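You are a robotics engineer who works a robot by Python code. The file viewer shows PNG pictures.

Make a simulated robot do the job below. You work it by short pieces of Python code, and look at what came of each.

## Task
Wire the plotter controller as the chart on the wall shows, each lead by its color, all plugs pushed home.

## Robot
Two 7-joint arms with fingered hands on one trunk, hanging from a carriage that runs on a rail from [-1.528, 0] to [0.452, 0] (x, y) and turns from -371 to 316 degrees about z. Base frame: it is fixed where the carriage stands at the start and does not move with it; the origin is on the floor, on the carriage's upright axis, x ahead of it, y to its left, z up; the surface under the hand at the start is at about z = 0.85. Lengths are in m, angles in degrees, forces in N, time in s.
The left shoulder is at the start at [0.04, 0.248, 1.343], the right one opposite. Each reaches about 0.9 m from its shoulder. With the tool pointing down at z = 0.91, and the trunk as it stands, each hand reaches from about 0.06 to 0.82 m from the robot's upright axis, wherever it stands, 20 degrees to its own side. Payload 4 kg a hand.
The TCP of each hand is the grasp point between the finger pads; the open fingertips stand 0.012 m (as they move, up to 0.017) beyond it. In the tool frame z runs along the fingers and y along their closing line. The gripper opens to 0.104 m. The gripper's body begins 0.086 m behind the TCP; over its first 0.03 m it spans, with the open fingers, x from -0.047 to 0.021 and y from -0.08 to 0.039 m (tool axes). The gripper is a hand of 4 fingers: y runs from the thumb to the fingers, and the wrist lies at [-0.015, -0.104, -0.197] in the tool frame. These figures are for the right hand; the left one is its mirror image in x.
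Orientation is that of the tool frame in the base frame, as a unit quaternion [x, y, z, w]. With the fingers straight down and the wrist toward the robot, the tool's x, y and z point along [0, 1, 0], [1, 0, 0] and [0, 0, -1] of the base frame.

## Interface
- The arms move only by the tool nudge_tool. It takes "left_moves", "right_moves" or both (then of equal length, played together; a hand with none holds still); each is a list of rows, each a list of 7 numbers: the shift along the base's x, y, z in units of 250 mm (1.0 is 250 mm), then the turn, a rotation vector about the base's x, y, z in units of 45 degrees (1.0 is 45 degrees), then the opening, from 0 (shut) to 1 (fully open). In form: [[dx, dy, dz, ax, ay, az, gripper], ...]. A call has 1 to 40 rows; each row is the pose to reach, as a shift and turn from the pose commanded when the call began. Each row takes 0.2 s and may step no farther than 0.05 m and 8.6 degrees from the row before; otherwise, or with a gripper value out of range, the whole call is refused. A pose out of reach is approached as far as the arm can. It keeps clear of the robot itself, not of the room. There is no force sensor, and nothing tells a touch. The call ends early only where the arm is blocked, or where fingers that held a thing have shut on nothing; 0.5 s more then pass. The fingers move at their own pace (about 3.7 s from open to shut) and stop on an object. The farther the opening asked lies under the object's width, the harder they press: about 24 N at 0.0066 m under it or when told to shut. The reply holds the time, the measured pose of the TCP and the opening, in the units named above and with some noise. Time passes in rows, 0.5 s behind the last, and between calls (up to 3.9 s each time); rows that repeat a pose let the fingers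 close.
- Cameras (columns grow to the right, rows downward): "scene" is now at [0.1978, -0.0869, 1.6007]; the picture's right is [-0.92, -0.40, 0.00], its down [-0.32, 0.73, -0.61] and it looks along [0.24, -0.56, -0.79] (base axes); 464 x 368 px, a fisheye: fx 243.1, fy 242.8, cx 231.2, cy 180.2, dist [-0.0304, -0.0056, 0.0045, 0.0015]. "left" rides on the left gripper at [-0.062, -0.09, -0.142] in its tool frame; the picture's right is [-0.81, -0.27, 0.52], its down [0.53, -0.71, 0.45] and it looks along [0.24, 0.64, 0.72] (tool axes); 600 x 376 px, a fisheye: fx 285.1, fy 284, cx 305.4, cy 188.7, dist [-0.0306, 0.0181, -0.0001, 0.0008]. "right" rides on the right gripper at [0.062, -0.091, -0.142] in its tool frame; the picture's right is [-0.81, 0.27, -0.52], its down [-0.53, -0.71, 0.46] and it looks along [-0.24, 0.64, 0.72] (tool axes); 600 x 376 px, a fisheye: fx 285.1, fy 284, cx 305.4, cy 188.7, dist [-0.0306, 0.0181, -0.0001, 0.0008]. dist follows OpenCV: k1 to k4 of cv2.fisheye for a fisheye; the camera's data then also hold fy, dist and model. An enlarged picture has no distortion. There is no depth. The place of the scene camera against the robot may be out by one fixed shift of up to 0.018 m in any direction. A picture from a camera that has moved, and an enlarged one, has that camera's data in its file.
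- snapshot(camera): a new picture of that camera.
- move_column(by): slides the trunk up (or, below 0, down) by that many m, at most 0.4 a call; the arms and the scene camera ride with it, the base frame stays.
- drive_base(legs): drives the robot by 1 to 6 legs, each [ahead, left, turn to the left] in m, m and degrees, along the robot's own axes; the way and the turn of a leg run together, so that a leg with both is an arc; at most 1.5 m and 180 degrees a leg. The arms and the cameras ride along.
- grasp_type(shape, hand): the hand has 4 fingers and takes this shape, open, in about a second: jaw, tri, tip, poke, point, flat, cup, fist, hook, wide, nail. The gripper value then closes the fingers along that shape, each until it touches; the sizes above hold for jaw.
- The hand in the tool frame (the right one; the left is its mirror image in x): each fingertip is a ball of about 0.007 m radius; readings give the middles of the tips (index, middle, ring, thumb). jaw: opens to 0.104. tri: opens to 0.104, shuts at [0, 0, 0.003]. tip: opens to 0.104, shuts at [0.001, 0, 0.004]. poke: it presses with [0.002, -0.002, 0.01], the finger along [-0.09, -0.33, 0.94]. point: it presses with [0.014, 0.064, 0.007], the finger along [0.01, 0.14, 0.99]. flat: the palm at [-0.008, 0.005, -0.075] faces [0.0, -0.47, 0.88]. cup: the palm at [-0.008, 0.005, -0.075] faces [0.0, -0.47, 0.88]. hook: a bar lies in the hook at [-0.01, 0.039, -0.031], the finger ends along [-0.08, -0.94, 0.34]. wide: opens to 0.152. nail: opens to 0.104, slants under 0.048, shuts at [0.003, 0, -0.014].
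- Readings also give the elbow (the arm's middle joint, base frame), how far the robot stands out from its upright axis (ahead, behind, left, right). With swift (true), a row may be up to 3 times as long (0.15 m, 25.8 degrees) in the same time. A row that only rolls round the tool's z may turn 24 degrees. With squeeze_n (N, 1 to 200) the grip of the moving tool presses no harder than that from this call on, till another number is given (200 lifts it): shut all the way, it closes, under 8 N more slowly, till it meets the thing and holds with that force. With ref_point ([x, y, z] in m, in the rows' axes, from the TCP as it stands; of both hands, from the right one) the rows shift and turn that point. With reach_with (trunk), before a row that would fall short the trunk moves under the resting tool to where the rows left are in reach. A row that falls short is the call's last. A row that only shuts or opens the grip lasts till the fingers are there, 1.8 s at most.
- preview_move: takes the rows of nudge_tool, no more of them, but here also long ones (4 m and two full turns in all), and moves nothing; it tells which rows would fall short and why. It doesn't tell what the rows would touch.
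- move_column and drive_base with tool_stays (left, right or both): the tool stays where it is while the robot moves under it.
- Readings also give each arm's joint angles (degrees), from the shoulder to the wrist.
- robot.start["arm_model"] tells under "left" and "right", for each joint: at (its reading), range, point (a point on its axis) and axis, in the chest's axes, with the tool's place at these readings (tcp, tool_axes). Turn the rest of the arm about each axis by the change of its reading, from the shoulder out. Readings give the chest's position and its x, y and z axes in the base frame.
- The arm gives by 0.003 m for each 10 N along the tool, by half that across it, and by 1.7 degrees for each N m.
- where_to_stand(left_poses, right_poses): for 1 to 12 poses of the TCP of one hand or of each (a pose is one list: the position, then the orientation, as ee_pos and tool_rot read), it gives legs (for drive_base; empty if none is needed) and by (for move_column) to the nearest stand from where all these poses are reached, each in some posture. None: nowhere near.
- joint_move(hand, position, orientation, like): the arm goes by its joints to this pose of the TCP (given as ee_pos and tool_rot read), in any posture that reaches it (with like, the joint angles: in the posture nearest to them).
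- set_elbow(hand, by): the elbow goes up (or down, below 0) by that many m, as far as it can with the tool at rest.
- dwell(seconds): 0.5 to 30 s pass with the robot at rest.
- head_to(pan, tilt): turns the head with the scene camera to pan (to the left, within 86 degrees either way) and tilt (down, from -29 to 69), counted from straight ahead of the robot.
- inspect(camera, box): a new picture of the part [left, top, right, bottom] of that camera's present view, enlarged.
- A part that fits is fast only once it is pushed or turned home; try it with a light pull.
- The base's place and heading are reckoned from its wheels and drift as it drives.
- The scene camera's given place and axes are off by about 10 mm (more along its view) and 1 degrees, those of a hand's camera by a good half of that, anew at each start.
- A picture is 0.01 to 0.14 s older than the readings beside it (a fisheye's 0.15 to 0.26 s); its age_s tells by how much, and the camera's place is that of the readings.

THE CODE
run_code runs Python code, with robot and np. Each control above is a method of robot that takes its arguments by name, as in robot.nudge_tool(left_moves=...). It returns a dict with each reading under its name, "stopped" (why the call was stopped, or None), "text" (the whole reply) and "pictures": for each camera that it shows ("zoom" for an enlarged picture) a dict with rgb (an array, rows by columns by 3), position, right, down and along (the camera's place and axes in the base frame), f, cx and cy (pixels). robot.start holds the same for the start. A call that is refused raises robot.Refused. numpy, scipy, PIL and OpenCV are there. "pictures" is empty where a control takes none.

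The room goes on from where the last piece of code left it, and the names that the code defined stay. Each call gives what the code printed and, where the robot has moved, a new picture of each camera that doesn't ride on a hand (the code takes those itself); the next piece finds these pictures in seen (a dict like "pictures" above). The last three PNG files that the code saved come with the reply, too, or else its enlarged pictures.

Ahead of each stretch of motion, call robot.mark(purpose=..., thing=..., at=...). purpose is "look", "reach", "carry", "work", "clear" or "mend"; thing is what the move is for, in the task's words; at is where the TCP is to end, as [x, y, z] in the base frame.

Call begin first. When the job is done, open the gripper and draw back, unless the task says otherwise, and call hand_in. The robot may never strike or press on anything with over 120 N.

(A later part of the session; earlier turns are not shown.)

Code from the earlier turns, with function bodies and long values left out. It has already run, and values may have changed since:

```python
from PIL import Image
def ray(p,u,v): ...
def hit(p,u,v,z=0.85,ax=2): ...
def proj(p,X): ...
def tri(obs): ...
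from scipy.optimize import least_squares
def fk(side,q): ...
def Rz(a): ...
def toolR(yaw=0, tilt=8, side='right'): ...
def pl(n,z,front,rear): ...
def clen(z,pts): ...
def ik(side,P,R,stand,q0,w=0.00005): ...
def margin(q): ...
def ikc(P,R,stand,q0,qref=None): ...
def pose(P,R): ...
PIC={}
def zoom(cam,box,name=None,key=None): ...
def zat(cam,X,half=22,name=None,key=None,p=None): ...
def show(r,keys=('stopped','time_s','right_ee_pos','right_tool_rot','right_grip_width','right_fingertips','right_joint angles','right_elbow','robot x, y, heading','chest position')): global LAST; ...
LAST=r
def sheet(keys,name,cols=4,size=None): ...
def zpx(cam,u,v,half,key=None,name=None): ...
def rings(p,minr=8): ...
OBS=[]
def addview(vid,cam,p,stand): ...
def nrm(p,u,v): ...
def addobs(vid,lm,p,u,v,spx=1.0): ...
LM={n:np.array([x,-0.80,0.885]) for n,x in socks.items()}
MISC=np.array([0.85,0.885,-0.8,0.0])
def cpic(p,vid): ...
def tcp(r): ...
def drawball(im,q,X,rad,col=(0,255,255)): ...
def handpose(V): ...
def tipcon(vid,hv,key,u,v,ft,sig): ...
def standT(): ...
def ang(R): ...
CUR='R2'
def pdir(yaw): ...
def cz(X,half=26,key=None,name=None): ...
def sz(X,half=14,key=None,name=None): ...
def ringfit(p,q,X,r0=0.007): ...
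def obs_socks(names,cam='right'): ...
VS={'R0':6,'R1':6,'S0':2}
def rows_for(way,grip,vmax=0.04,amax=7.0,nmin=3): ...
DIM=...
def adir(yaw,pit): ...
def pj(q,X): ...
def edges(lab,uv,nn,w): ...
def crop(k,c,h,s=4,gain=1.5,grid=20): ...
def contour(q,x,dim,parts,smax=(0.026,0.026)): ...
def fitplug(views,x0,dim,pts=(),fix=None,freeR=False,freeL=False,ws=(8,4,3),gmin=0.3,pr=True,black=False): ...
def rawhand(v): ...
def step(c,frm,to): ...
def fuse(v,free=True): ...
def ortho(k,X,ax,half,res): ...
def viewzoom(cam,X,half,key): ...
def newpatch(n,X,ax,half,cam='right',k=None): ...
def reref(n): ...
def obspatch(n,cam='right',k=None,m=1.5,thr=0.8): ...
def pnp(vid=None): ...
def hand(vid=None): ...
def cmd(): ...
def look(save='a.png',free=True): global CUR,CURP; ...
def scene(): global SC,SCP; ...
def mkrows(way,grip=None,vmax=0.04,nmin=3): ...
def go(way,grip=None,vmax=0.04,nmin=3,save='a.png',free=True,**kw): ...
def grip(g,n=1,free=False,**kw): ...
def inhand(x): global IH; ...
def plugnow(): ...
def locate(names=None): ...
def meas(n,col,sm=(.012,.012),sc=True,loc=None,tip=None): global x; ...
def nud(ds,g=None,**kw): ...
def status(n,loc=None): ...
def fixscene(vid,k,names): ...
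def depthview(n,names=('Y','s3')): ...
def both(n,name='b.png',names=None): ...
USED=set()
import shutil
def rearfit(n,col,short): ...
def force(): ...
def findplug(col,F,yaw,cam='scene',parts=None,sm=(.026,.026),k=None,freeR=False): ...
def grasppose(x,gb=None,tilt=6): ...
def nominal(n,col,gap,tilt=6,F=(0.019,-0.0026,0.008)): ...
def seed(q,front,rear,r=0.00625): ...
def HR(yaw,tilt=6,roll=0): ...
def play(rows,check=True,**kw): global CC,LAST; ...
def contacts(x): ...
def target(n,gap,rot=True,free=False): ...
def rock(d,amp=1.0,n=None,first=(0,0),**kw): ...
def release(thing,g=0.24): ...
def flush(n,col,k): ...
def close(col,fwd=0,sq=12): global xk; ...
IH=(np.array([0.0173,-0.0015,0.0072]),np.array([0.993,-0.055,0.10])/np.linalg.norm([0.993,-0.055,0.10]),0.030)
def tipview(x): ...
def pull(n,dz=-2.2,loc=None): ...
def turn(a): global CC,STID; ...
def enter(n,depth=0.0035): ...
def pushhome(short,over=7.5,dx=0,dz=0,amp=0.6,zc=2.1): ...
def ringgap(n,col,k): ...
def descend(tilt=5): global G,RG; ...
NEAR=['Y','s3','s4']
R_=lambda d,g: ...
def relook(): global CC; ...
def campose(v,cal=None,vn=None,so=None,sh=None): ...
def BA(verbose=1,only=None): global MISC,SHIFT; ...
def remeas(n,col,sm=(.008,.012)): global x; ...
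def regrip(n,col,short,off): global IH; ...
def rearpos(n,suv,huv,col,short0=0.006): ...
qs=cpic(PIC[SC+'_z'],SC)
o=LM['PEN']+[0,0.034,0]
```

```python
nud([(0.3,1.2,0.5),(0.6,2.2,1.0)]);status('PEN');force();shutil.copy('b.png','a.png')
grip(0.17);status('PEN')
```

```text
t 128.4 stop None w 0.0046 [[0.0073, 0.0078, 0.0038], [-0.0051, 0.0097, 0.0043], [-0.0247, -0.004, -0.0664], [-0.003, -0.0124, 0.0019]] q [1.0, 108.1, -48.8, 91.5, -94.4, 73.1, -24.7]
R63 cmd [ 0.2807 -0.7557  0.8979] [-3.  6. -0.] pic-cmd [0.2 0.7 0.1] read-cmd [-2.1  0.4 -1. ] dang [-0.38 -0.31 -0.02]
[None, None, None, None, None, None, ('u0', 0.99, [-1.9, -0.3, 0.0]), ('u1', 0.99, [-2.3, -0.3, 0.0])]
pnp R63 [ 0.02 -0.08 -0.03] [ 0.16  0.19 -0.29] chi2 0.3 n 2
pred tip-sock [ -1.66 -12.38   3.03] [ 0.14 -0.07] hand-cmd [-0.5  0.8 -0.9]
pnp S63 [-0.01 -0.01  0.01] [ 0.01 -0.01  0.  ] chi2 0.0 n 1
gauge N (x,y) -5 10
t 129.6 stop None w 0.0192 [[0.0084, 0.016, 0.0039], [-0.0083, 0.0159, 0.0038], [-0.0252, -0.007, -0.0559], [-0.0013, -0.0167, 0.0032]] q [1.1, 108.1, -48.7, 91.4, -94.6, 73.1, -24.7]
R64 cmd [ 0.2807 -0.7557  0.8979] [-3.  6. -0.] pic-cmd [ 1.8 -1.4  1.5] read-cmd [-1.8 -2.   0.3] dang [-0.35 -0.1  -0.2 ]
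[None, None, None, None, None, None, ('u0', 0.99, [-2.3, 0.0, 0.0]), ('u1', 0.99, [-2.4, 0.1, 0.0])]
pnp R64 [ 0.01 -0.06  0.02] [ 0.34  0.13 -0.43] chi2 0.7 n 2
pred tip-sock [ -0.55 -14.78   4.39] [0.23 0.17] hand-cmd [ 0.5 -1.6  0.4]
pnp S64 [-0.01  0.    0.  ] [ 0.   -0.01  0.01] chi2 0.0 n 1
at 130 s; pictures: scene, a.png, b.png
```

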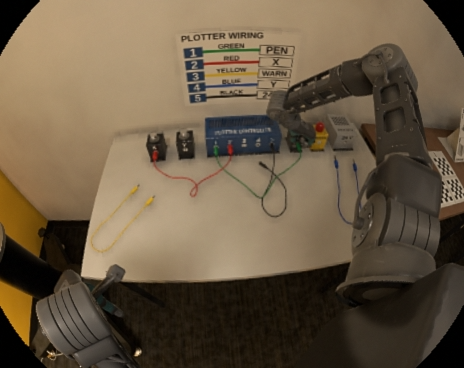

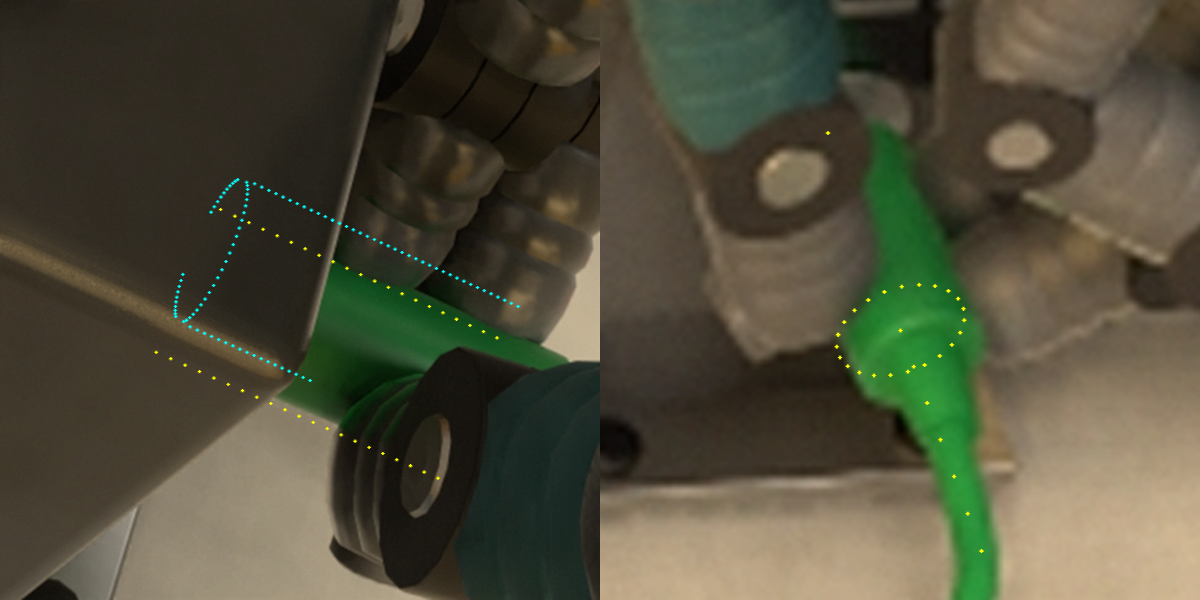

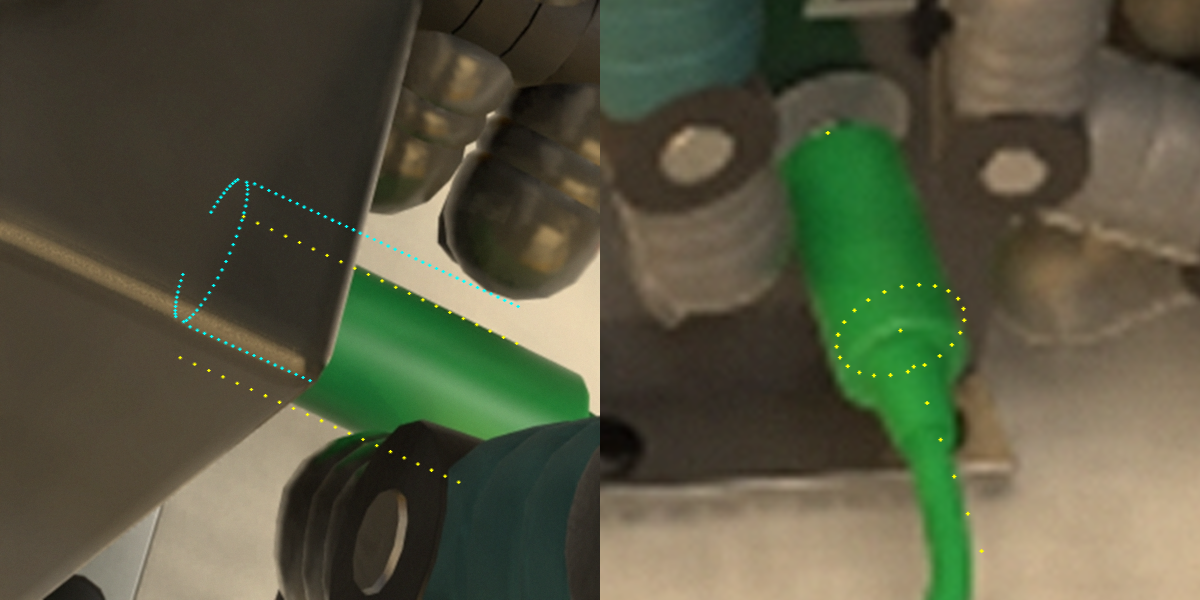

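```python
regrip('PEN','g',0.0059,(0.0007,-0.0014,0.0008));status('PEN',[]);force()
```

```text
t 132.3 stop None w 0.0083 [[0.0088, 0.0104, 0.0025], [-0.0095, 0.0099, 0.0023], [-0.0246, -0.0074, -0.0606], [-0.0001, -0.0109, 0.0017]] q [0.9, 108.3, -49.5, 92.9, -94.8, 72.2, -23.1]
R65 cmd [ 0.2803 -0.7484  0.8921] [-3.  6. -0.] pic-cmd [ 1.7 -0.3  0.1] read-cmd [ 0.  -0.1  0.2] dang [-0.38 -0.14 -0.11]
[None, None, None, None, None, None, ('u0', 0.98, [-0.5, 0.1, 0.0]), ('u1', 0.98, [-0.6, 0.1, 0.0])]
pnp R65 [ 0.01 -0.03  0.03] [-0.03  0.07 -0.02] chi2 0.1 n 2
index s,lat,up [-12.4 -11.7   0.7] | middle s,lat,up [-30.5 -10.1  -1. ] | thumb s,lat,up [-20.   10.1   0.6] | 
pred tip-sock [ 0.   -7.75  0.  ] [-0.  0.] hand-cmd [ 0.9 -0.2  0.1]
pnp S65 [-0.02  0.01  0.01] [ 0.   -0.02  0.02] chi2 0.0 n 1
gauge N (x,y) -2 7
at 132 s; pictures: scene, b.png
```

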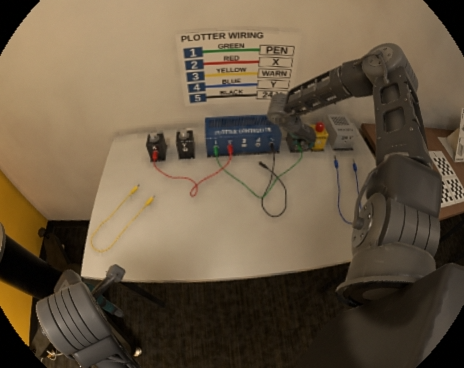

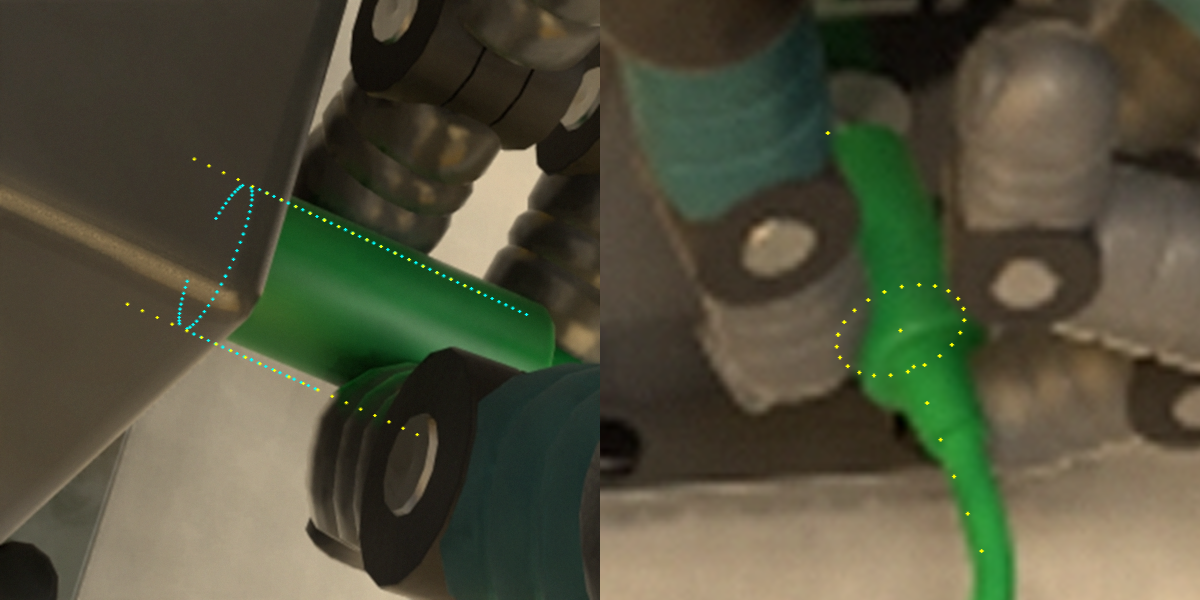

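```python
robot.mark(purpose='work',thing='green lead',at=target('PEN',-IH[2],False)[0].tolist())
rock((0.2,-8.5,2.0),amp=0.9,first=(0.6,0),n=6);status('PEN');force()
```

```text
t 133.9 stop None w 0.0073 [[0.0095, 0.0098, 0.004], [-0.0109, 0.0089, 0.0025], [-0.0251, -0.0046, -0.0647], [-0.0005, -0.0113, 0.0018]] q [0.7, 107.4, -48.6, 91.3, -94.7, 73.3, -24.4]
R66 cmd [ 0.2811 -0.7569  0.8941] [-3.  6. -0.] pic-cmd [-0.2  6.4 -2.4] read-cmd [-1.4  6.1 -2. ] dang [-0.56 -0.71  0.06]
[None, None, None, None, None, None, ('u0', 0.98, [-1.2, 1.6, 0.0]), ('u1', 0.99, [-1.4, 1.9, 0.0])]
pnp R66 [-0.03 -0.05  0.26] [ 0.1  -0.28 -0.18] chi2 1.8 n 2
pred tip-sock [ -0.91 -10.57  -0.9 ] [ 0.04 -0.53] hand-cmd [-0.8  5.5 -2.5]
pnp S66 [ 0. -0. -0.] [-0.  0. -0.] chi2 0.0 n 1
gauge N (x,y) -7 31
at 134 s; pictures: scene, b.png
```

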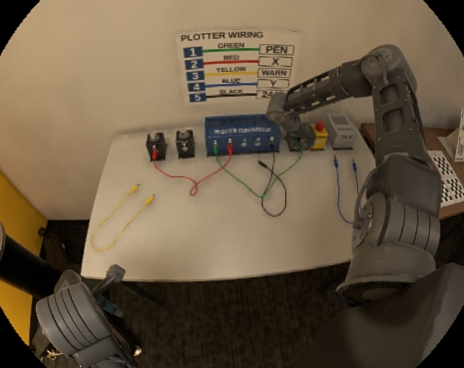

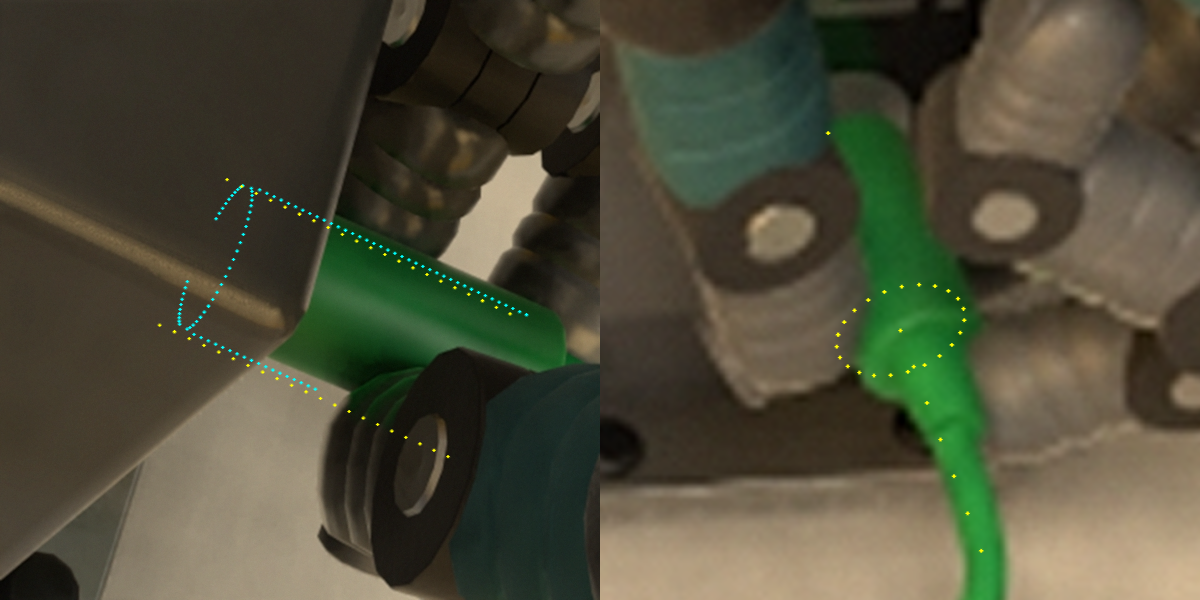

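```python
rock((0.3,-5.0,0.2),amp=1.0,first=(0.9,0),n=5);status('PEN');force()
```

```text
t 135.2 stop None w 0.0072 [[0.0073, 0.0105, 0.004], [-0.0109, 0.0089, 0.0025], [-0.0251, -0.004, -0.0664], [-0.0005, -0.0113, 0.0018]] q [0.6, 106.9, -47.9, 90.2, -94.9, 73.8, -25.1]
R67 cmd [ 0.2823 -0.7619  0.8943] [-3.  6. -0.] pic-cmd [ 0.6  6.1 -2.1] read-cmd [-0.5  6.3 -1.7] dang [-0.52 -0.61  0.  ]
[None, None, None, None, None, None, ('u0', 0.96, [2.2, -0.2, -0.0]), ('u1', 0.96, [2.8, -0.1, -0.0])]
pnp R67 [0.03 0.12 0.05] [-0.01  0.26  0.25] chi2 0.7 n 2
pred tip-sock [  0.69 -14.64   0.38] [-0.13 -0.49] hand-cmd [-0.3  6.4 -1.4]
pnp S67 [-0.01 -0.    0.01] [ 0.01 -0.01  0.  ] chi2 0.0 n 1
gauge N (x,y) -5 31
at 135 s; pictures: scene, b.png
```

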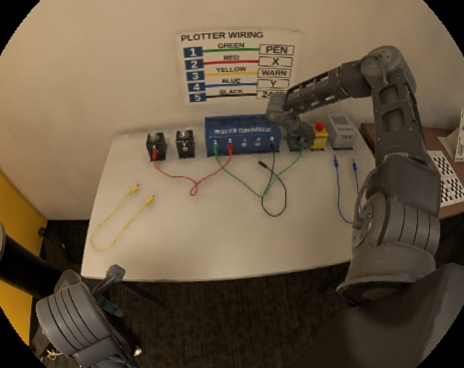

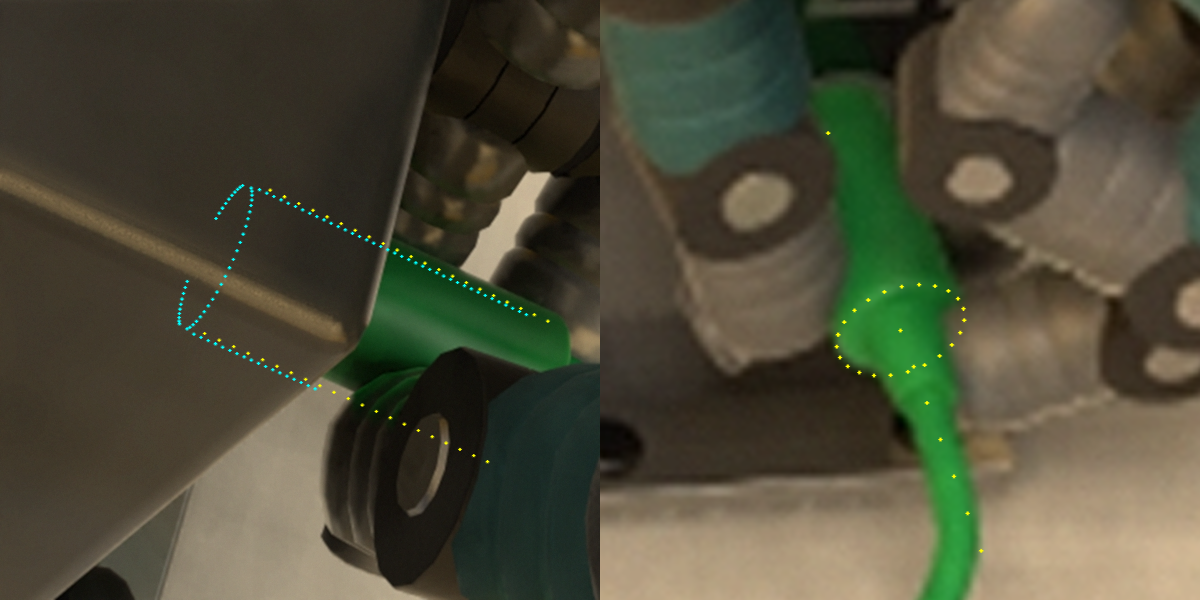

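```python
nud([(0,-1.5,0.2),(0,-1.5,0.2),(-0.3,3,-0.8),(-0.6,6.5,-1.7),(-0.8,8.2,-2.0)]);status('PEN');force();USED.add('PEN')
k=sz(np.array([0.42,-0.64,0.857]),26,'g');Image.fromarray(PIC[k]['rgb']).save('a.png')
```

```text
t 136.5 stop None w 0.0068 [[0.0061, 0.0085, 0.0041], [-0.0061, 0.0101, 0.0045], [-0.0251, -0.004, -0.0664], [-0.0005, -0.0113, 0.0018]] q [0.7, 107.5, -48.6, 91.4, -95.1, 72.7, -24.0]
R68 cmd [ 0.2815 -0.7537  0.8923] [-3.  6. -0.] pic-cmd [ 1.1 -1.8  1. ] read-cmd [-0.5 -2.6  0.9] dang [-0.27  0.03 -0.18]
[None, None, None, None, None, None, ('u0', 0.99, [-1.1, 0.5, 0.0]), ('u1', 0.99, [-1.3, 0.5, 0.0])]
pnp R68 [-0.03 -0.05  0.04] [ 0.03 -0.21 -0.13] chi2 0.2 n 2
pred tip-sock [  0.81 -15.45   0.91] [0.13 0.21] hand-cmd [ 0.4 -2.6  0.7]
pnp S68 [ 0.02 -0.   -0.01] [-0.    0.02 -0.01] chi2 0.0 n 1
gauge N (x,y) -5 -5
at 137 s; pictures: scene, b.png, a.png
```

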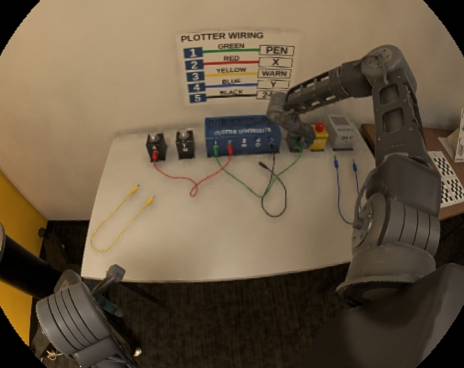

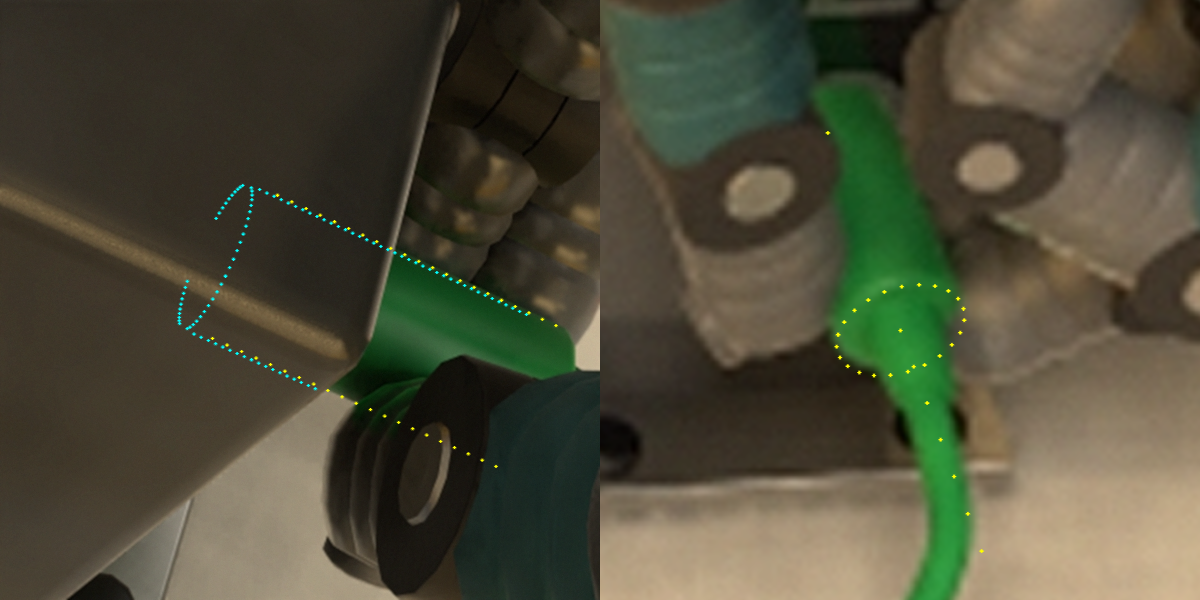

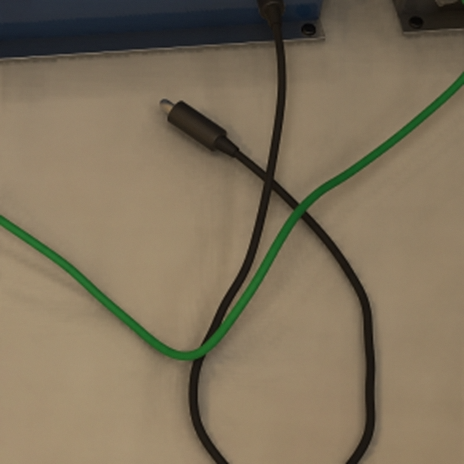

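```python
xk,im=findplug('k',*seed(cpic(PIC[k],SC),(177,112),(218,140)));GB=0.0172
c=release('green lead')
G,RG=grasppose(xk,tilt=5)
robot.mark(purpose='reach',thing='black lead',at=G.tolist())
go([(c[0]+[0.002,0.01,0.028],c[1]),([0.37,-0.69,0.94],HR(25)),(G+[0.012,0.008,0.045],RG),(G+[0,0,0.018],RG)],lambda i,n:0.24 if i<2 else 0.2,vmax=0.04)
obs_socks(['s3','s4','WARN','V']);locate()
xk,im=findplug('k',xk[:3],xk[3],'right',parts='bf',sm=(.022,.012))
k=sz(hand()[0],18,'g');kh=sz(LM['PEN']+[0,0.012,0],12,'h');kr=cz(LM['PEN']+[0,0.012,0],20,'h');ringgap('PEN','g',kr)
sheet([im,crop(k,(232,232),150,2,1.6),kr],'b.png',3);print((hand()[0]-cmd()[0])*1000)
```

```text
F [ 0.4325 -0.7169  0.8562] yaw,pitch [40.58 -0.  ] R,L [6.239 8.907] tip [ 0.4383 -0.7236  0.8562] sd [0.11 0.13 0.02] [0.38 0.05] cost 5.6
t 137.8 stop None w 0.0259 [[0.0082, 0.0204, 0.0045], [-0.0074, 0.02, 0.0041], [-0.0249, -0.007, -0.0561], [-0.0004, -0.0208, 0.0029]] q [0.7, 107.6, -48.6, 91.6, -95.0, 72.7, -24.1]
t 140.2 stop None w 0.0207 [[0.0088, 0.0175, 0.0035], [-0.0084, 0.0174, 0.0029], [-0.0249, -0.0073, -0.0552], [0.0004, -0.0184, 0.0025]] q [-7.4, 104.6, -33.6, 110.6, -121.3, 72.5, -31.5]
R69 cmd [ 0.4206 -0.7045  0.8792] [38.58  5.   -0.  ] pic-cmd [ 2.4 -1.2  0.9] read-cmd [ 0.  -1.7 -0. ] dang [-0.11 -0.29  0.11]
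R69_s3 off mm [-2.87  0.   -0.88] px [39.8 -1.5] r 8.08 inl 1.0
R69_s4 off mm [-2.83  0.   -0.95] px [24.7  0.9] r 8.08 inl 1.0
R69_WARN off mm [-1.94  0.   -0.86] px [1.6 2.7] r 7.7 inl 0.47
R69_V off mm [-0.55  0.   -1.5 ] px [-6.   5.6] r 8.14 inl 0.57
[None, ('t1', 0.97, [-3.1, 0.9, 0.0]), ('t2', 0.97, [-2.8, 1.0, 0.0]), ('t3', 0.96, [-2.4, 1.1, 0.0]), ('t4', 0.97, [-1.8, 1.2, 0.0]), ('t5', 0.98, [-1.3, 1.3, 0.0]), ('u0', 0.57), ('u1', 0.62)]
pnp R69 [ 0.04  0.17 -0.04] [ 3.35 -0.12  0.8 ] chi2 52.6 n 8
F [ 0.4329 -0.7165  0.8562] yaw,pitch [40.84  0.01] R,L [6.248 8.907] tip [ 0.4387 -0.7232  0.8562] sd [0.04 0.03 0.02] [0.18 0.05] cost 11.7
PEN ring r 8.05 gap mm -0.08 inl 0.2
[ 3.5179 -0.6978  1.3104]
at 140 s; pictures: scene, a.png, b.png
```

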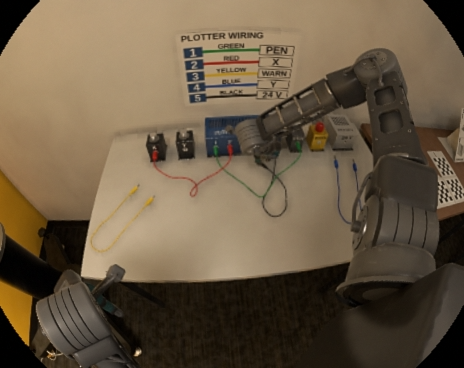

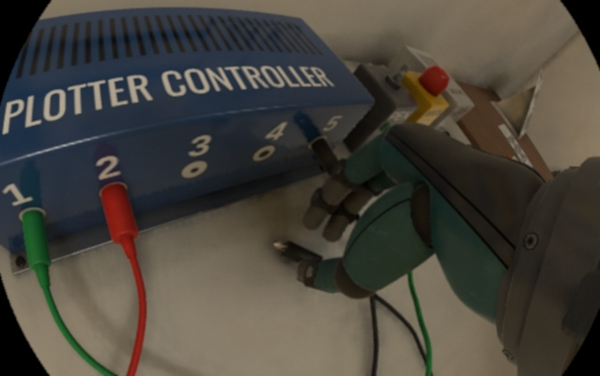

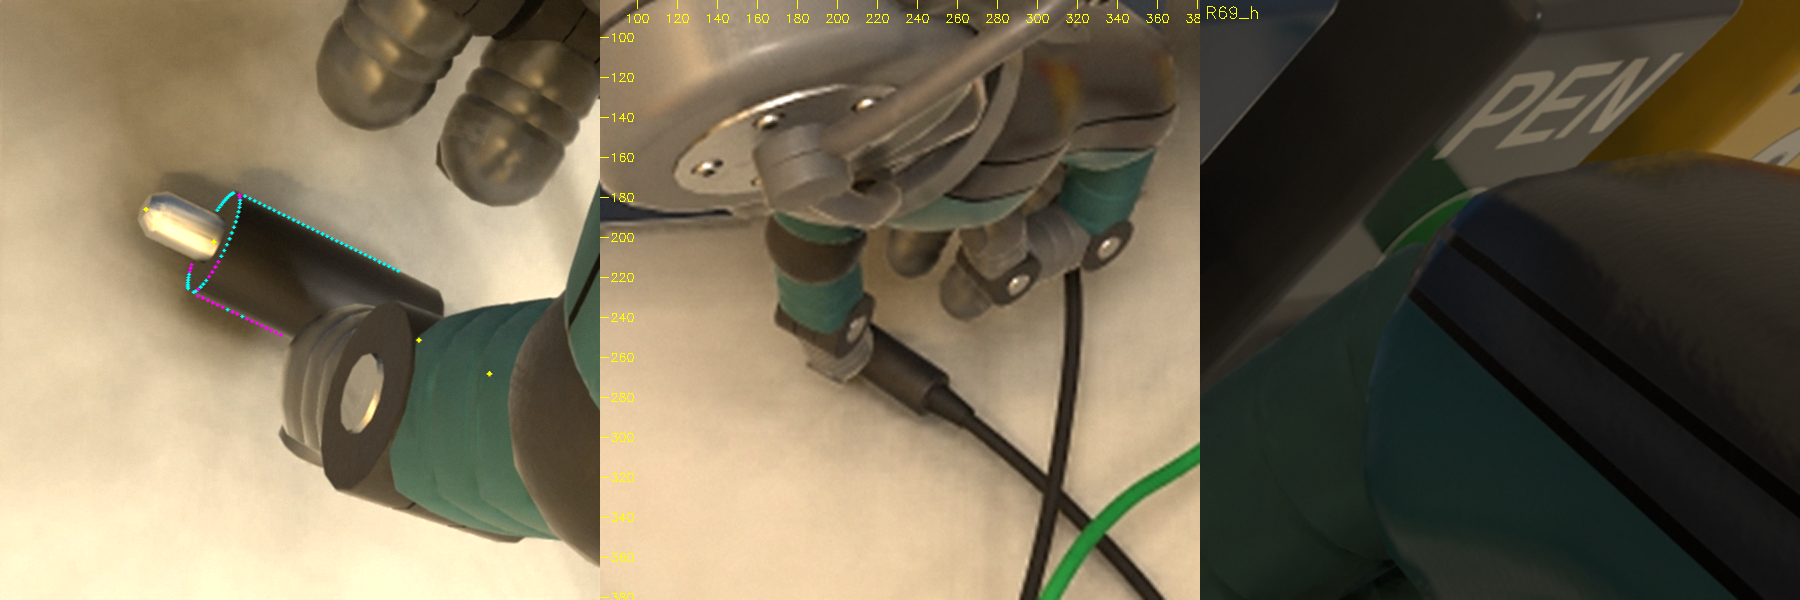

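```python
k1=cz(hand()[0]+hand()[1]@[0.005,0.03,-0.02],55,'w')
sheet([np.clip(PIC[k1]['rgb']*2.0,0,255).astype(np.uint8),crop('S49_g',(300,230),100,3,1.8),crop('S24_hh',(250,240),100,3,1.8)],'a.png',3)
```

```text
at 140 s; pictures: a.png
```

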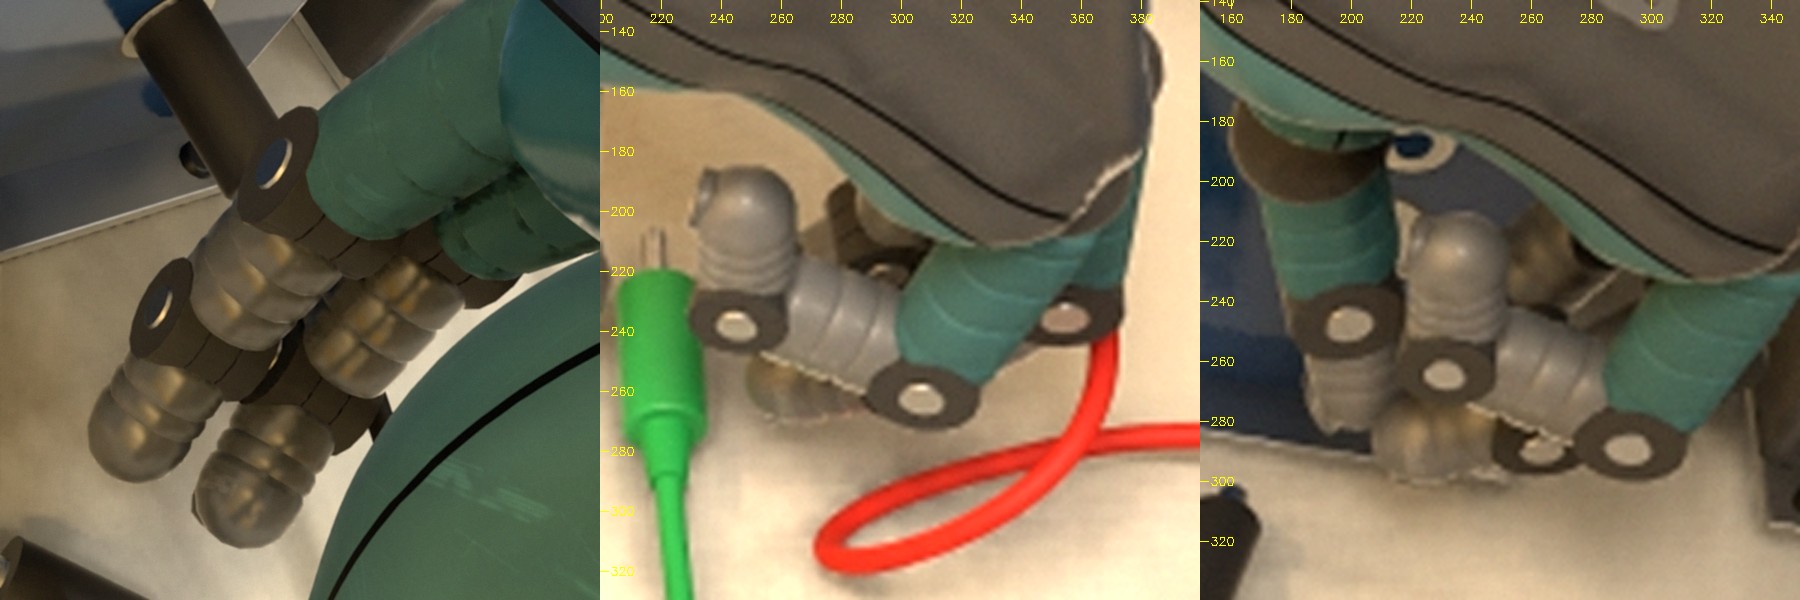

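```python
def toolhit(k,hv,u,v,xt):
    o,d=ray(cpic(PIC[k],k.split('_')[0]),u,v);P,R=hand(hv);o=R.T@(o-P);d=R.T@d;return o+d*(xt-o[0])/d[0]
for xt in(0.017,0.019,0.021): print('index PIP',toolhit(k1,CUR,274,164,xt),'DIP',toolhit(k1,CUR,159,310,xt-0.001))
for xt in(-0.014,-0.016): print('middle PIP',toolhit('S49_g','R49',356,235,xt))
for xt in(-0.034,-0.037): print('ring PIP',toolhit('S49_g','R49',307,262,xt))
J=dict(ip=[0.011,0.050,-0.028],id=[0.010,0.034,-0.008],mp=[-0.008,0.058,-0.023],md=[-0.009,0.036,-0.004],rp=[-0.028,0.034,-0.018],im=[0.013,0.04,-0.068],mm=[-0.007,0.042,-0.066])
def clear5(P,R):
    out={}
    for a,b in(('id','ip'),('ip','im'),('md','mp'),('mp','mm'),('rp','rp')):
        X=np.array([P+R@(np.array(J[a])*(1-t)+np.array(J[b])*t) for t in np.linspace(0,1,8)])
        d=min(np.linalg.norm(X-(LM['s5']+[0,s,0]),axis=1).min()-r for s,r in [(s,0.00625) for s in np.arange(0,0.027,0.002)]+[(0.032,0.004),(0.036,0.003)])
        out[a+b]=round((d-0.0095)*1000,1)
    return out
for yw in(-5,5,15,25,38,50,60): print(yw,clear5(np.array([0.4215,-0.7035,0.862]),HR(yw,5)))
print('now',clear5(*hand()))
```

```text
index PIP [ 0.017   0.0376 -0.0299] DIP [ 0.016   0.0274 -0.007 ]
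index PIP [ 0.019   0.0327 -0.0341] DIP [ 0.018   0.023  -0.0121]
index PIP [ 0.021   0.0278 -0.0384] DIP [ 0.02    0.0185 -0.0171]
middle PIP [-0.014   0.0456 -0.0294]
middle PIP [-0.016   0.0447 -0.032 ]
ring PIP [-0.034   0.0244 -0.0309]
ring PIP [-0.037  0.023 -0.035]
-5 {'idip': np.float64(19.5), 'ipim': np.float64(21.1), 'mdmp': np.float64(39.7), 'mpmm': np.float64(40.7), 'rprp': np.float64(57.2)}
5 {'idip': np.float64(11.7), 'ipim': np.float64(12.4), 'mdmp': np.float64(32.0), 'mpmm': np.float64(32.1), 'rprp': np.float64(51.0)}
15 {'idip': np.float64(3.4), 'ipim': np.float64(3.6), 'mdmp': np.float64(23.6), 'mpmm': np.float64(23.3), 'rprp': np.float64(44.3)}
25 {'idip': np.float64(-5.1), 'ipim': np.float64(-5.1), 'mdmp': np.float64(14.8), 'mpmm': np.float64(14.1), 'rprp': np.float64(37.4)}
38 {'idip': np.float64(-7.7), 'ipim': np.float64(-7.7), 'mdmp': np.float64(3.3), 'mpmm': np.float64(2.1), 'rprp': np.float64(27.9)}
50 {'idip': np.float64(-1.8), 'ipim': np.float64(-1.8), 'mdmp': np.float64(-5.4), 'mpmm': np.float64(-8.1), 'rprp': np.float64(19.2)}
60 {'idip': np.float64(6.0), 'ipim': np.float64(6.0), 'mdmp': np.float64(-9.8), 'mpmm': np.float64(-12.0), 'rprp': np.float64(12.2)}
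now {'idip': np.float64(4.6), 'ipim': np.float64(6.4), 'mdmp': np.float64(0.1), 'mpmm': np.float64(4.7), 'rprp': np.float64(24.2)}
at 140 s; pictures: none, as the robot has not moved
```

```python
J=dict(ip=[0.0095,0.040,-0.028],id=[0.009,0.028,-0.007],mp=[-0.008,0.045,-0.031],md=[-0.009,0.031,-0.005],rp=[-0.028,0.024,-0.032],im=[0.011,0.025,-0.066],mm=[-0.007,0.026,-0.068])
for yw in(10,15,20,25,30,38,45): print(yw,clear5(np.array([0.4215,-0.7035,0.862]),HR(yw,5)))
```

```text
10 {'idip': np.float64(9.5), 'ipim': np.float64(9.5), 'mdmp': np.float64(26.5), 'mpmm': np.float64(26.6), 'rprp': np.float64(50.2)}
15 {'idip': np.float64(6.3), 'ipim': np.float64(6.3), 'mdmp': np.float64(22.7), 'mpmm': np.float64(22.7), 'rprp': np.float64(47.3)}
20 {'idip': np.float64(3.6), 'ipim': np.float64(3.6), 'mdmp': np.float64(18.7), 'mpmm': np.float64(18.7), 'rprp': np.float64(44.3)}
25 {'idip': np.float64(1.5), 'ipim': np.float64(1.5), 'mdmp': np.float64(14.7), 'mpmm': np.float64(14.7), 'rprp': np.float64(41.2)}
30 {'idip': np.float64(0.3), 'ipim': np.float64(0.3), 'mdmp': np.float64(10.7), 'mpmm': np.float64(10.7), 'rprp': np.float64(38.0)}
38 {'idip': np.float64(0.9), 'ipim': np.float64(0.9), 'mdmp': np.float64(4.4), 'mpmm': np.float64(4.4), 'rprp': np.float64(32.7)}
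45 {'idip': np.float64(3.8), 'ipim': np.float64(3.8), 'mdmp': np.float64(-0.8), 'mpmm': np.float64(-0.8), 'rprp': np.float64(28.1)}
at 140 s; pictures: none, as the robot has not moved
```

```python
OBS[:]=[o for o in OBS if not(o[0]==CUR and o[1]=='V')];VS[CUR]=np.array([1.5,1.5,1.5,4,4,4]);pnp()
xk,im=findplug('k',xk[:3],xk[3],'right',parts='bf',sm=(.022,.012));contacts(xk);off=hand()[0]-cmd()[0];print(off)
G,RG=grasppose(xk,tilt=5);G=G-off+[0.0005,0.0003,0]+0.002*pdir(xk[3]+90);G[2]=MISC[0]+0.0098
go([(G,RG)],0.18,vmax=0.01,free=False,save=None)
VS[CUR]=np.array([1.5,1.5,1.5,4,4,4]);obs_socks(['s3','s4']);locate(['t1','t2','t3','t4','t5'])
xk,im=findplug('k',xk[:3],xk[3],'right',parts='bf',sm=(.022,.012));contacts(xk);print(clear5(*hand()))
k1=cz(hand()[0]+hand()[1]@[0.005,0.03,-0.02],55,'w');sheet([im,np.clip(PIC[k1]['rgb']*2.0,0,255).astype(np.uint8)],'b.png',2)
```

```text
pnp R69 [0.04 0.13 0.02] [ 3.23 -0.01  0.93] chi2 4.8 n 7
F [ 0.4329 -0.7165  0.8562] yaw,pitch [40.89  0.01] R,L [6.243 8.907] tip [ 0.4387 -0.7232  0.8562] sd [0.04 0.03 0.02] [0.18 0.05] cost 14.4
index s,lat,up [ -6.  -17.1  21.7] | middle s,lat,up [-23.2 -16.3  20.9] | thumb s,lat,up [-13.   19.1  21.9] | 
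[ 0.0035 -0.0007  0.0014]
t 141.4 stop None w 0.0198 [[0.009, 0.0163, 0.0038], [-0.0089, 0.016, 0.0027], [-0.0249, -0.0073, -0.0552], [-0.0003, -0.0171, 0.0034]] q [-8.8, 101.3, -32.9, 109.3, -124.3, 73.3, -31.0]
R70 cmd [ 0.4194 -0.7018  0.8597] [38.89  5.    0.  ] pic-cmd [ 2.3 -3.7  3.2] read-cmd [ 0.2 -3.7  0.9] dang [-0.32 -0.21  0.29]
R70_s3 off mm [0.12 0.   1.15] px [  0.6 -10.8] r 7.99 inl 1.0
R70_s4 off mm [0.79 0.   1.19] px [-3.  -8.6] r 8.0 inl 1.0
[('t1', 0.96, [-0.6, -0.4, 0.0]), ('t2', 0.97, [-0.3, -0.4, 0.0]), ('t3', 0.97, [-0.1, -0.5, 0.0]), ('t4', 0.98, [0.2, -0.6, -0.0]), ('t5', 0.98, [0.4, -0.5, -0.0])]
pnp R70 [-0.08 -0.02 -0.02] [0.54 1.29 0.4 ] chi2 2.1 n 7
F [ 0.4324 -0.7169  0.8562] yaw,pitch [40.37  0.02] R,L [6.237 8.907] tip [ 0.4382 -0.7237  0.8562] sd [0.04 0.03 0.02] [0.21 0.05] cost 20.2
index s,lat,up [ -8.1 -17.    3.1] | middle s,lat,up [-26.  -16.2   2.7] | thumb s,lat,up [-16.3  16.6   2.5] | 
{'idip': np.float64(0.7), 'ipim': np.float64(0.7), 'mdmp': np.float64(3.2), 'mpmm': np.float64(3.2), 'rprp': np.float64(31.6)}
at 141 s; pictures: scene, b.png
```

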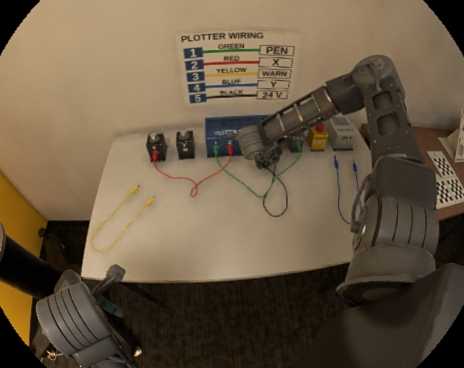

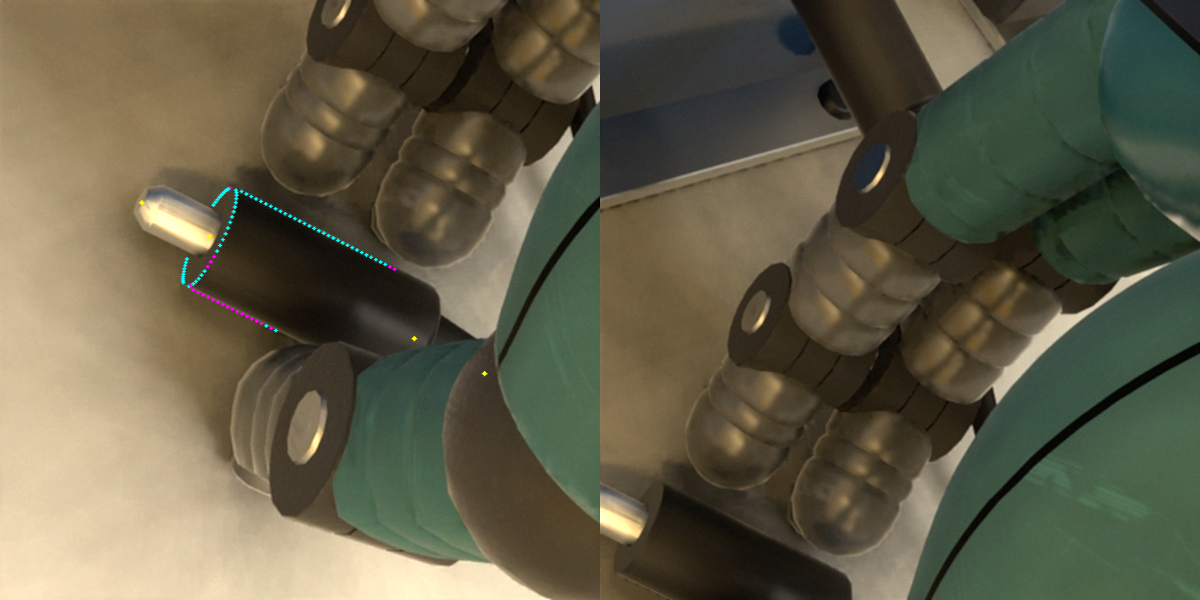

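```python
def close(col,fwd=0,sq=12):
    global xk
    play([[0,0,0,0,0,0,0]],False,squeeze_n=sq);look(None,False);VS[CUR]=np.array([1.5,1.5,1.5,4,4,4])
    obs_socks(NEAR);locate()
    xk,im=findplug(col,xk[:3],xk[3],'right',parts='bf',sm=(.008,.012));contacts(xk);inhand(xk);return im
NEAR=['s3','s4'];im=close('k');sheet([im],'b.png',1)
```

```text
t 142.7 stop None w 0.0073 [[0.0092, 0.0096, 0.0041], [-0.0091, 0.0101, 0.0034], [-0.0251, -0.0061, -0.0594], [0.0003, -0.0118, 0.003]] q [-8.8, 101.4, -33.0, 109.3, -124.2, 73.1, -30.9]
R71 cmd [ 0.4194 -0.7018  0.8597] [38.89  5.    0.  ] pic-cmd [ 1.6 -4.4  3.4] read-cmd [ 1.  -3.5  2.9] dang [-0.34 -0.02  0.32]
R71_s3 off mm [-0.35  0.    2.1 ] px [ 10. -21.] r 8.03 inl 1.0
R71_s4 off mm [0.05 0.   2.13] px [  9.1 -17.7] r 8.04 inl 1.0
[None, ('t1', 0.95, [-0.6, -2.4, 0.0]), ('t2', 0.96, [-1.1, -2.4, 0.0]), ('t3', 0.97, [-1.8, -2.4, 0.0]), ('t4', 0.98, [-2.3, -2.4, 0.0]), ('t5', 0.98, [-2.7, -2.3, 0.0]), ('u0', 0.53), ('u1', 0.89, [-5.2, -2.1, 0.0])]
pnp R71 [-0.08  0.05 -0.05] [ 0.88  0.73 -1.38] chi2 2.2 n 8
F [ 0.4324 -0.7172  0.8562] yaw,pitch [39.91  0.01] R,L [6.252 8.907] tip [ 0.4381 -0.7241  0.8562] sd [0.04 0.03 0.02] [0.33 0.05] cost 10.6
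index s,lat,up [ -7.1 -10.6   2.2] | middle s,lat,up [-25.4 -10.6   1.3] | thumb s,lat,up [-15.5  11.1   2.4] | 
in hand F [ 0.0158 -0.0012  0.0068] axis [ 0.9959 -0.0253  0.0869]
at 143 s; pictures: scene, b.png
```

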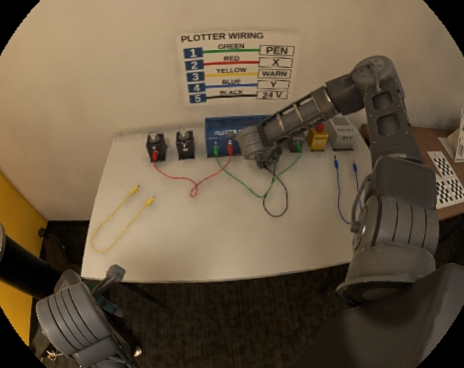

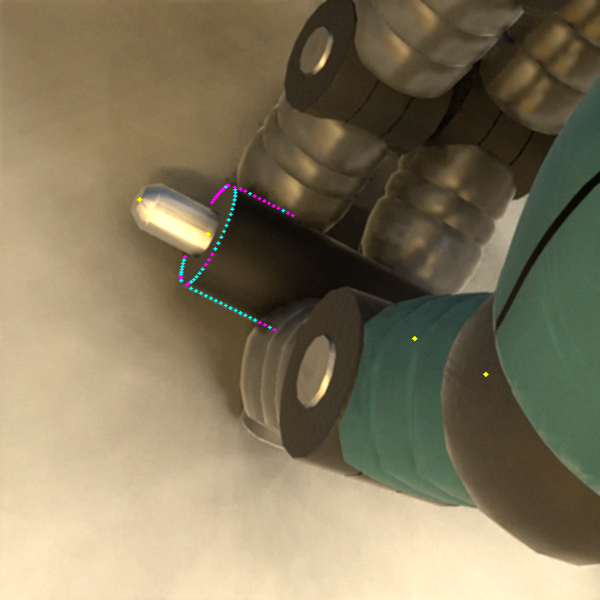

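```python
c=cmd();T=target('V',0.012,free=True)
robot.mark(purpose='carry',thing='black lead',at=T[0].tolist())
go([(c[0]+[0.006,0.004,0.025],c[1]),([0.41,-0.69,0.97],HR(28,5)),([0.33,-0.68,1.05],HR(10,5)),([0.20,-0.68,1.02],HR(-2,5))],vmax=0.035)
k=sz([0.33,-0.66,0.88],55,'g','b.png')
```

```text
t 145.7 stop None w 0.0066 [[0.0092, 0.0096, 0.0041], [-0.0091, 0.0101, 0.0034], [-0.0252, -0.0037, -0.0647], [0.0003, -0.0118, 0.003]] q [19.7, 135.8, -69.6, 113.8, -87.9, 67.7, -32.7]
R72 cmd [ 0.2  -0.68  1.02] [-2.  5.  0.] pic-cmd [ 1.8 -1.2  0.9] read-cmd [-0.6 -1.1 -0.5] dang [-0.16 -0.21  0.2 ]
at 146 s; pictures: scene, a.png, b.png
```

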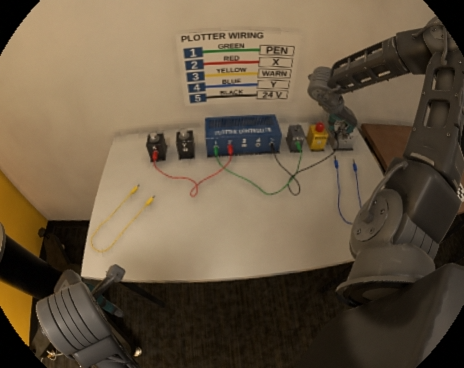

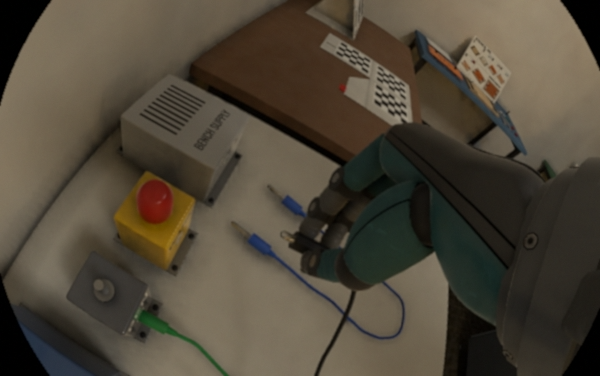

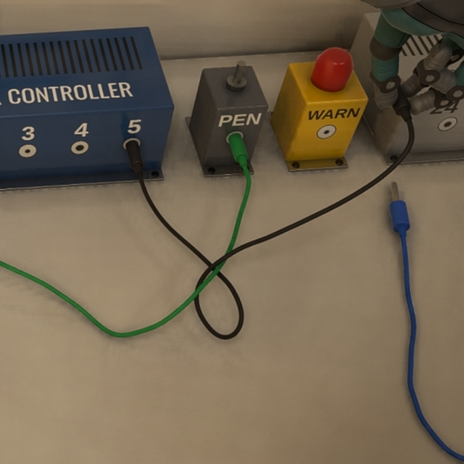

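```python
kh=sz(LM['PEN']+[0,0.012,0],12,'h');ringgap('PEN','g',kh);kh=sz(LM['s5']+[0,0.012,0],12,'h5');ringgap('s5','k',kh)
xp=plugnow();k1=cz(xp[:3],30,'p');x,i3=fitplug([(k1,'bf',(.005,.01),1)],xp,DIM['k'],ws=(14,8,4,3),black=True);inhand(x)
T=target('V',0.012,free=True)
go([([0.11,-0.63,0.955],T[1]),(T[0]+[0.002,0.05,0.01],T[1]),(T[0]+[0,0.018,0.0005],T[1]),T],vmax=0.03)
meas('V','k',(.005,.01));print((hand()[0]-cmd()[0])*1000)
```

```text
PEN ring r 7.46 gap mm -1.18 inl 0.36
s5 ring r 8.09 gap mm 0.45 inl 0.92
F [ 0.2013 -0.6968  1.0147] yaw,pitch [0.27 3.25] R,L [6.25  8.907] tip [ 0.2013 -0.7057  1.0152] sd [0.42 0.21 0.74] [0.2  0.24] cost 5.7
in hand F [ 0.0157 -0.0016  0.0068] axis [ 0.9988 -0.0409  0.0286]
t 153.0 stop None w 0.0062 [[0.0092, 0.0096, 0.0041], [-0.0091, 0.0101, 0.0034], [-0.0252, -0.0037, -0.0647], [0.0003, -0.0118, 0.003]] q [22.9, 115.2, -89.8, 84.1, -87.7, 53.4, -47.2]
R73 cmd [ 0.0706 -0.7384  0.8962] [-2.36  1.65  0.13] pic-cmd [ 2.5  0.2 -0. ] read-cmd [ 1.5 -0.6  0.1] dang [-0.21 -0.12 -0.15]
[None, None, None, None, None, None, ('u0', 0.99, [-0.3, 0.7, 0.0]), ('u1', 0.98, [-0.4, 0.6, 0.0])]
pnp R73 [-0.06 -0.04 -0.04] [ 0.03 -0.53 -0.25] chi2 2.5 n 2
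pred tip-sock [ 1.15 11.27 -0.36] [-0.16  0.01]
F [ 0.0726 -0.7551  0.8896] yaw,pitch [-0.84 -0.13] R,L [6.25  8.907] tip [ 0.0725 -0.764   0.8896] sd [0.38 0.24 0.67] [0.19 0.23] cost 4.7
F [ 0.0726 -0.755   0.8896] yaw,pitch [-0.93 -0.04] R,L [6.247 8.907] tip [ 0.0725 -0.764   0.8896] sd [0.1  0.06 0.17] [0.16 0.18] cost 10.6
meas tip-sock [ 0.95 11.24 -0.32]
[ 1.1894 -0.7265 -0.3614]
at 153 s; pictures: scene, a.png, b.png
```

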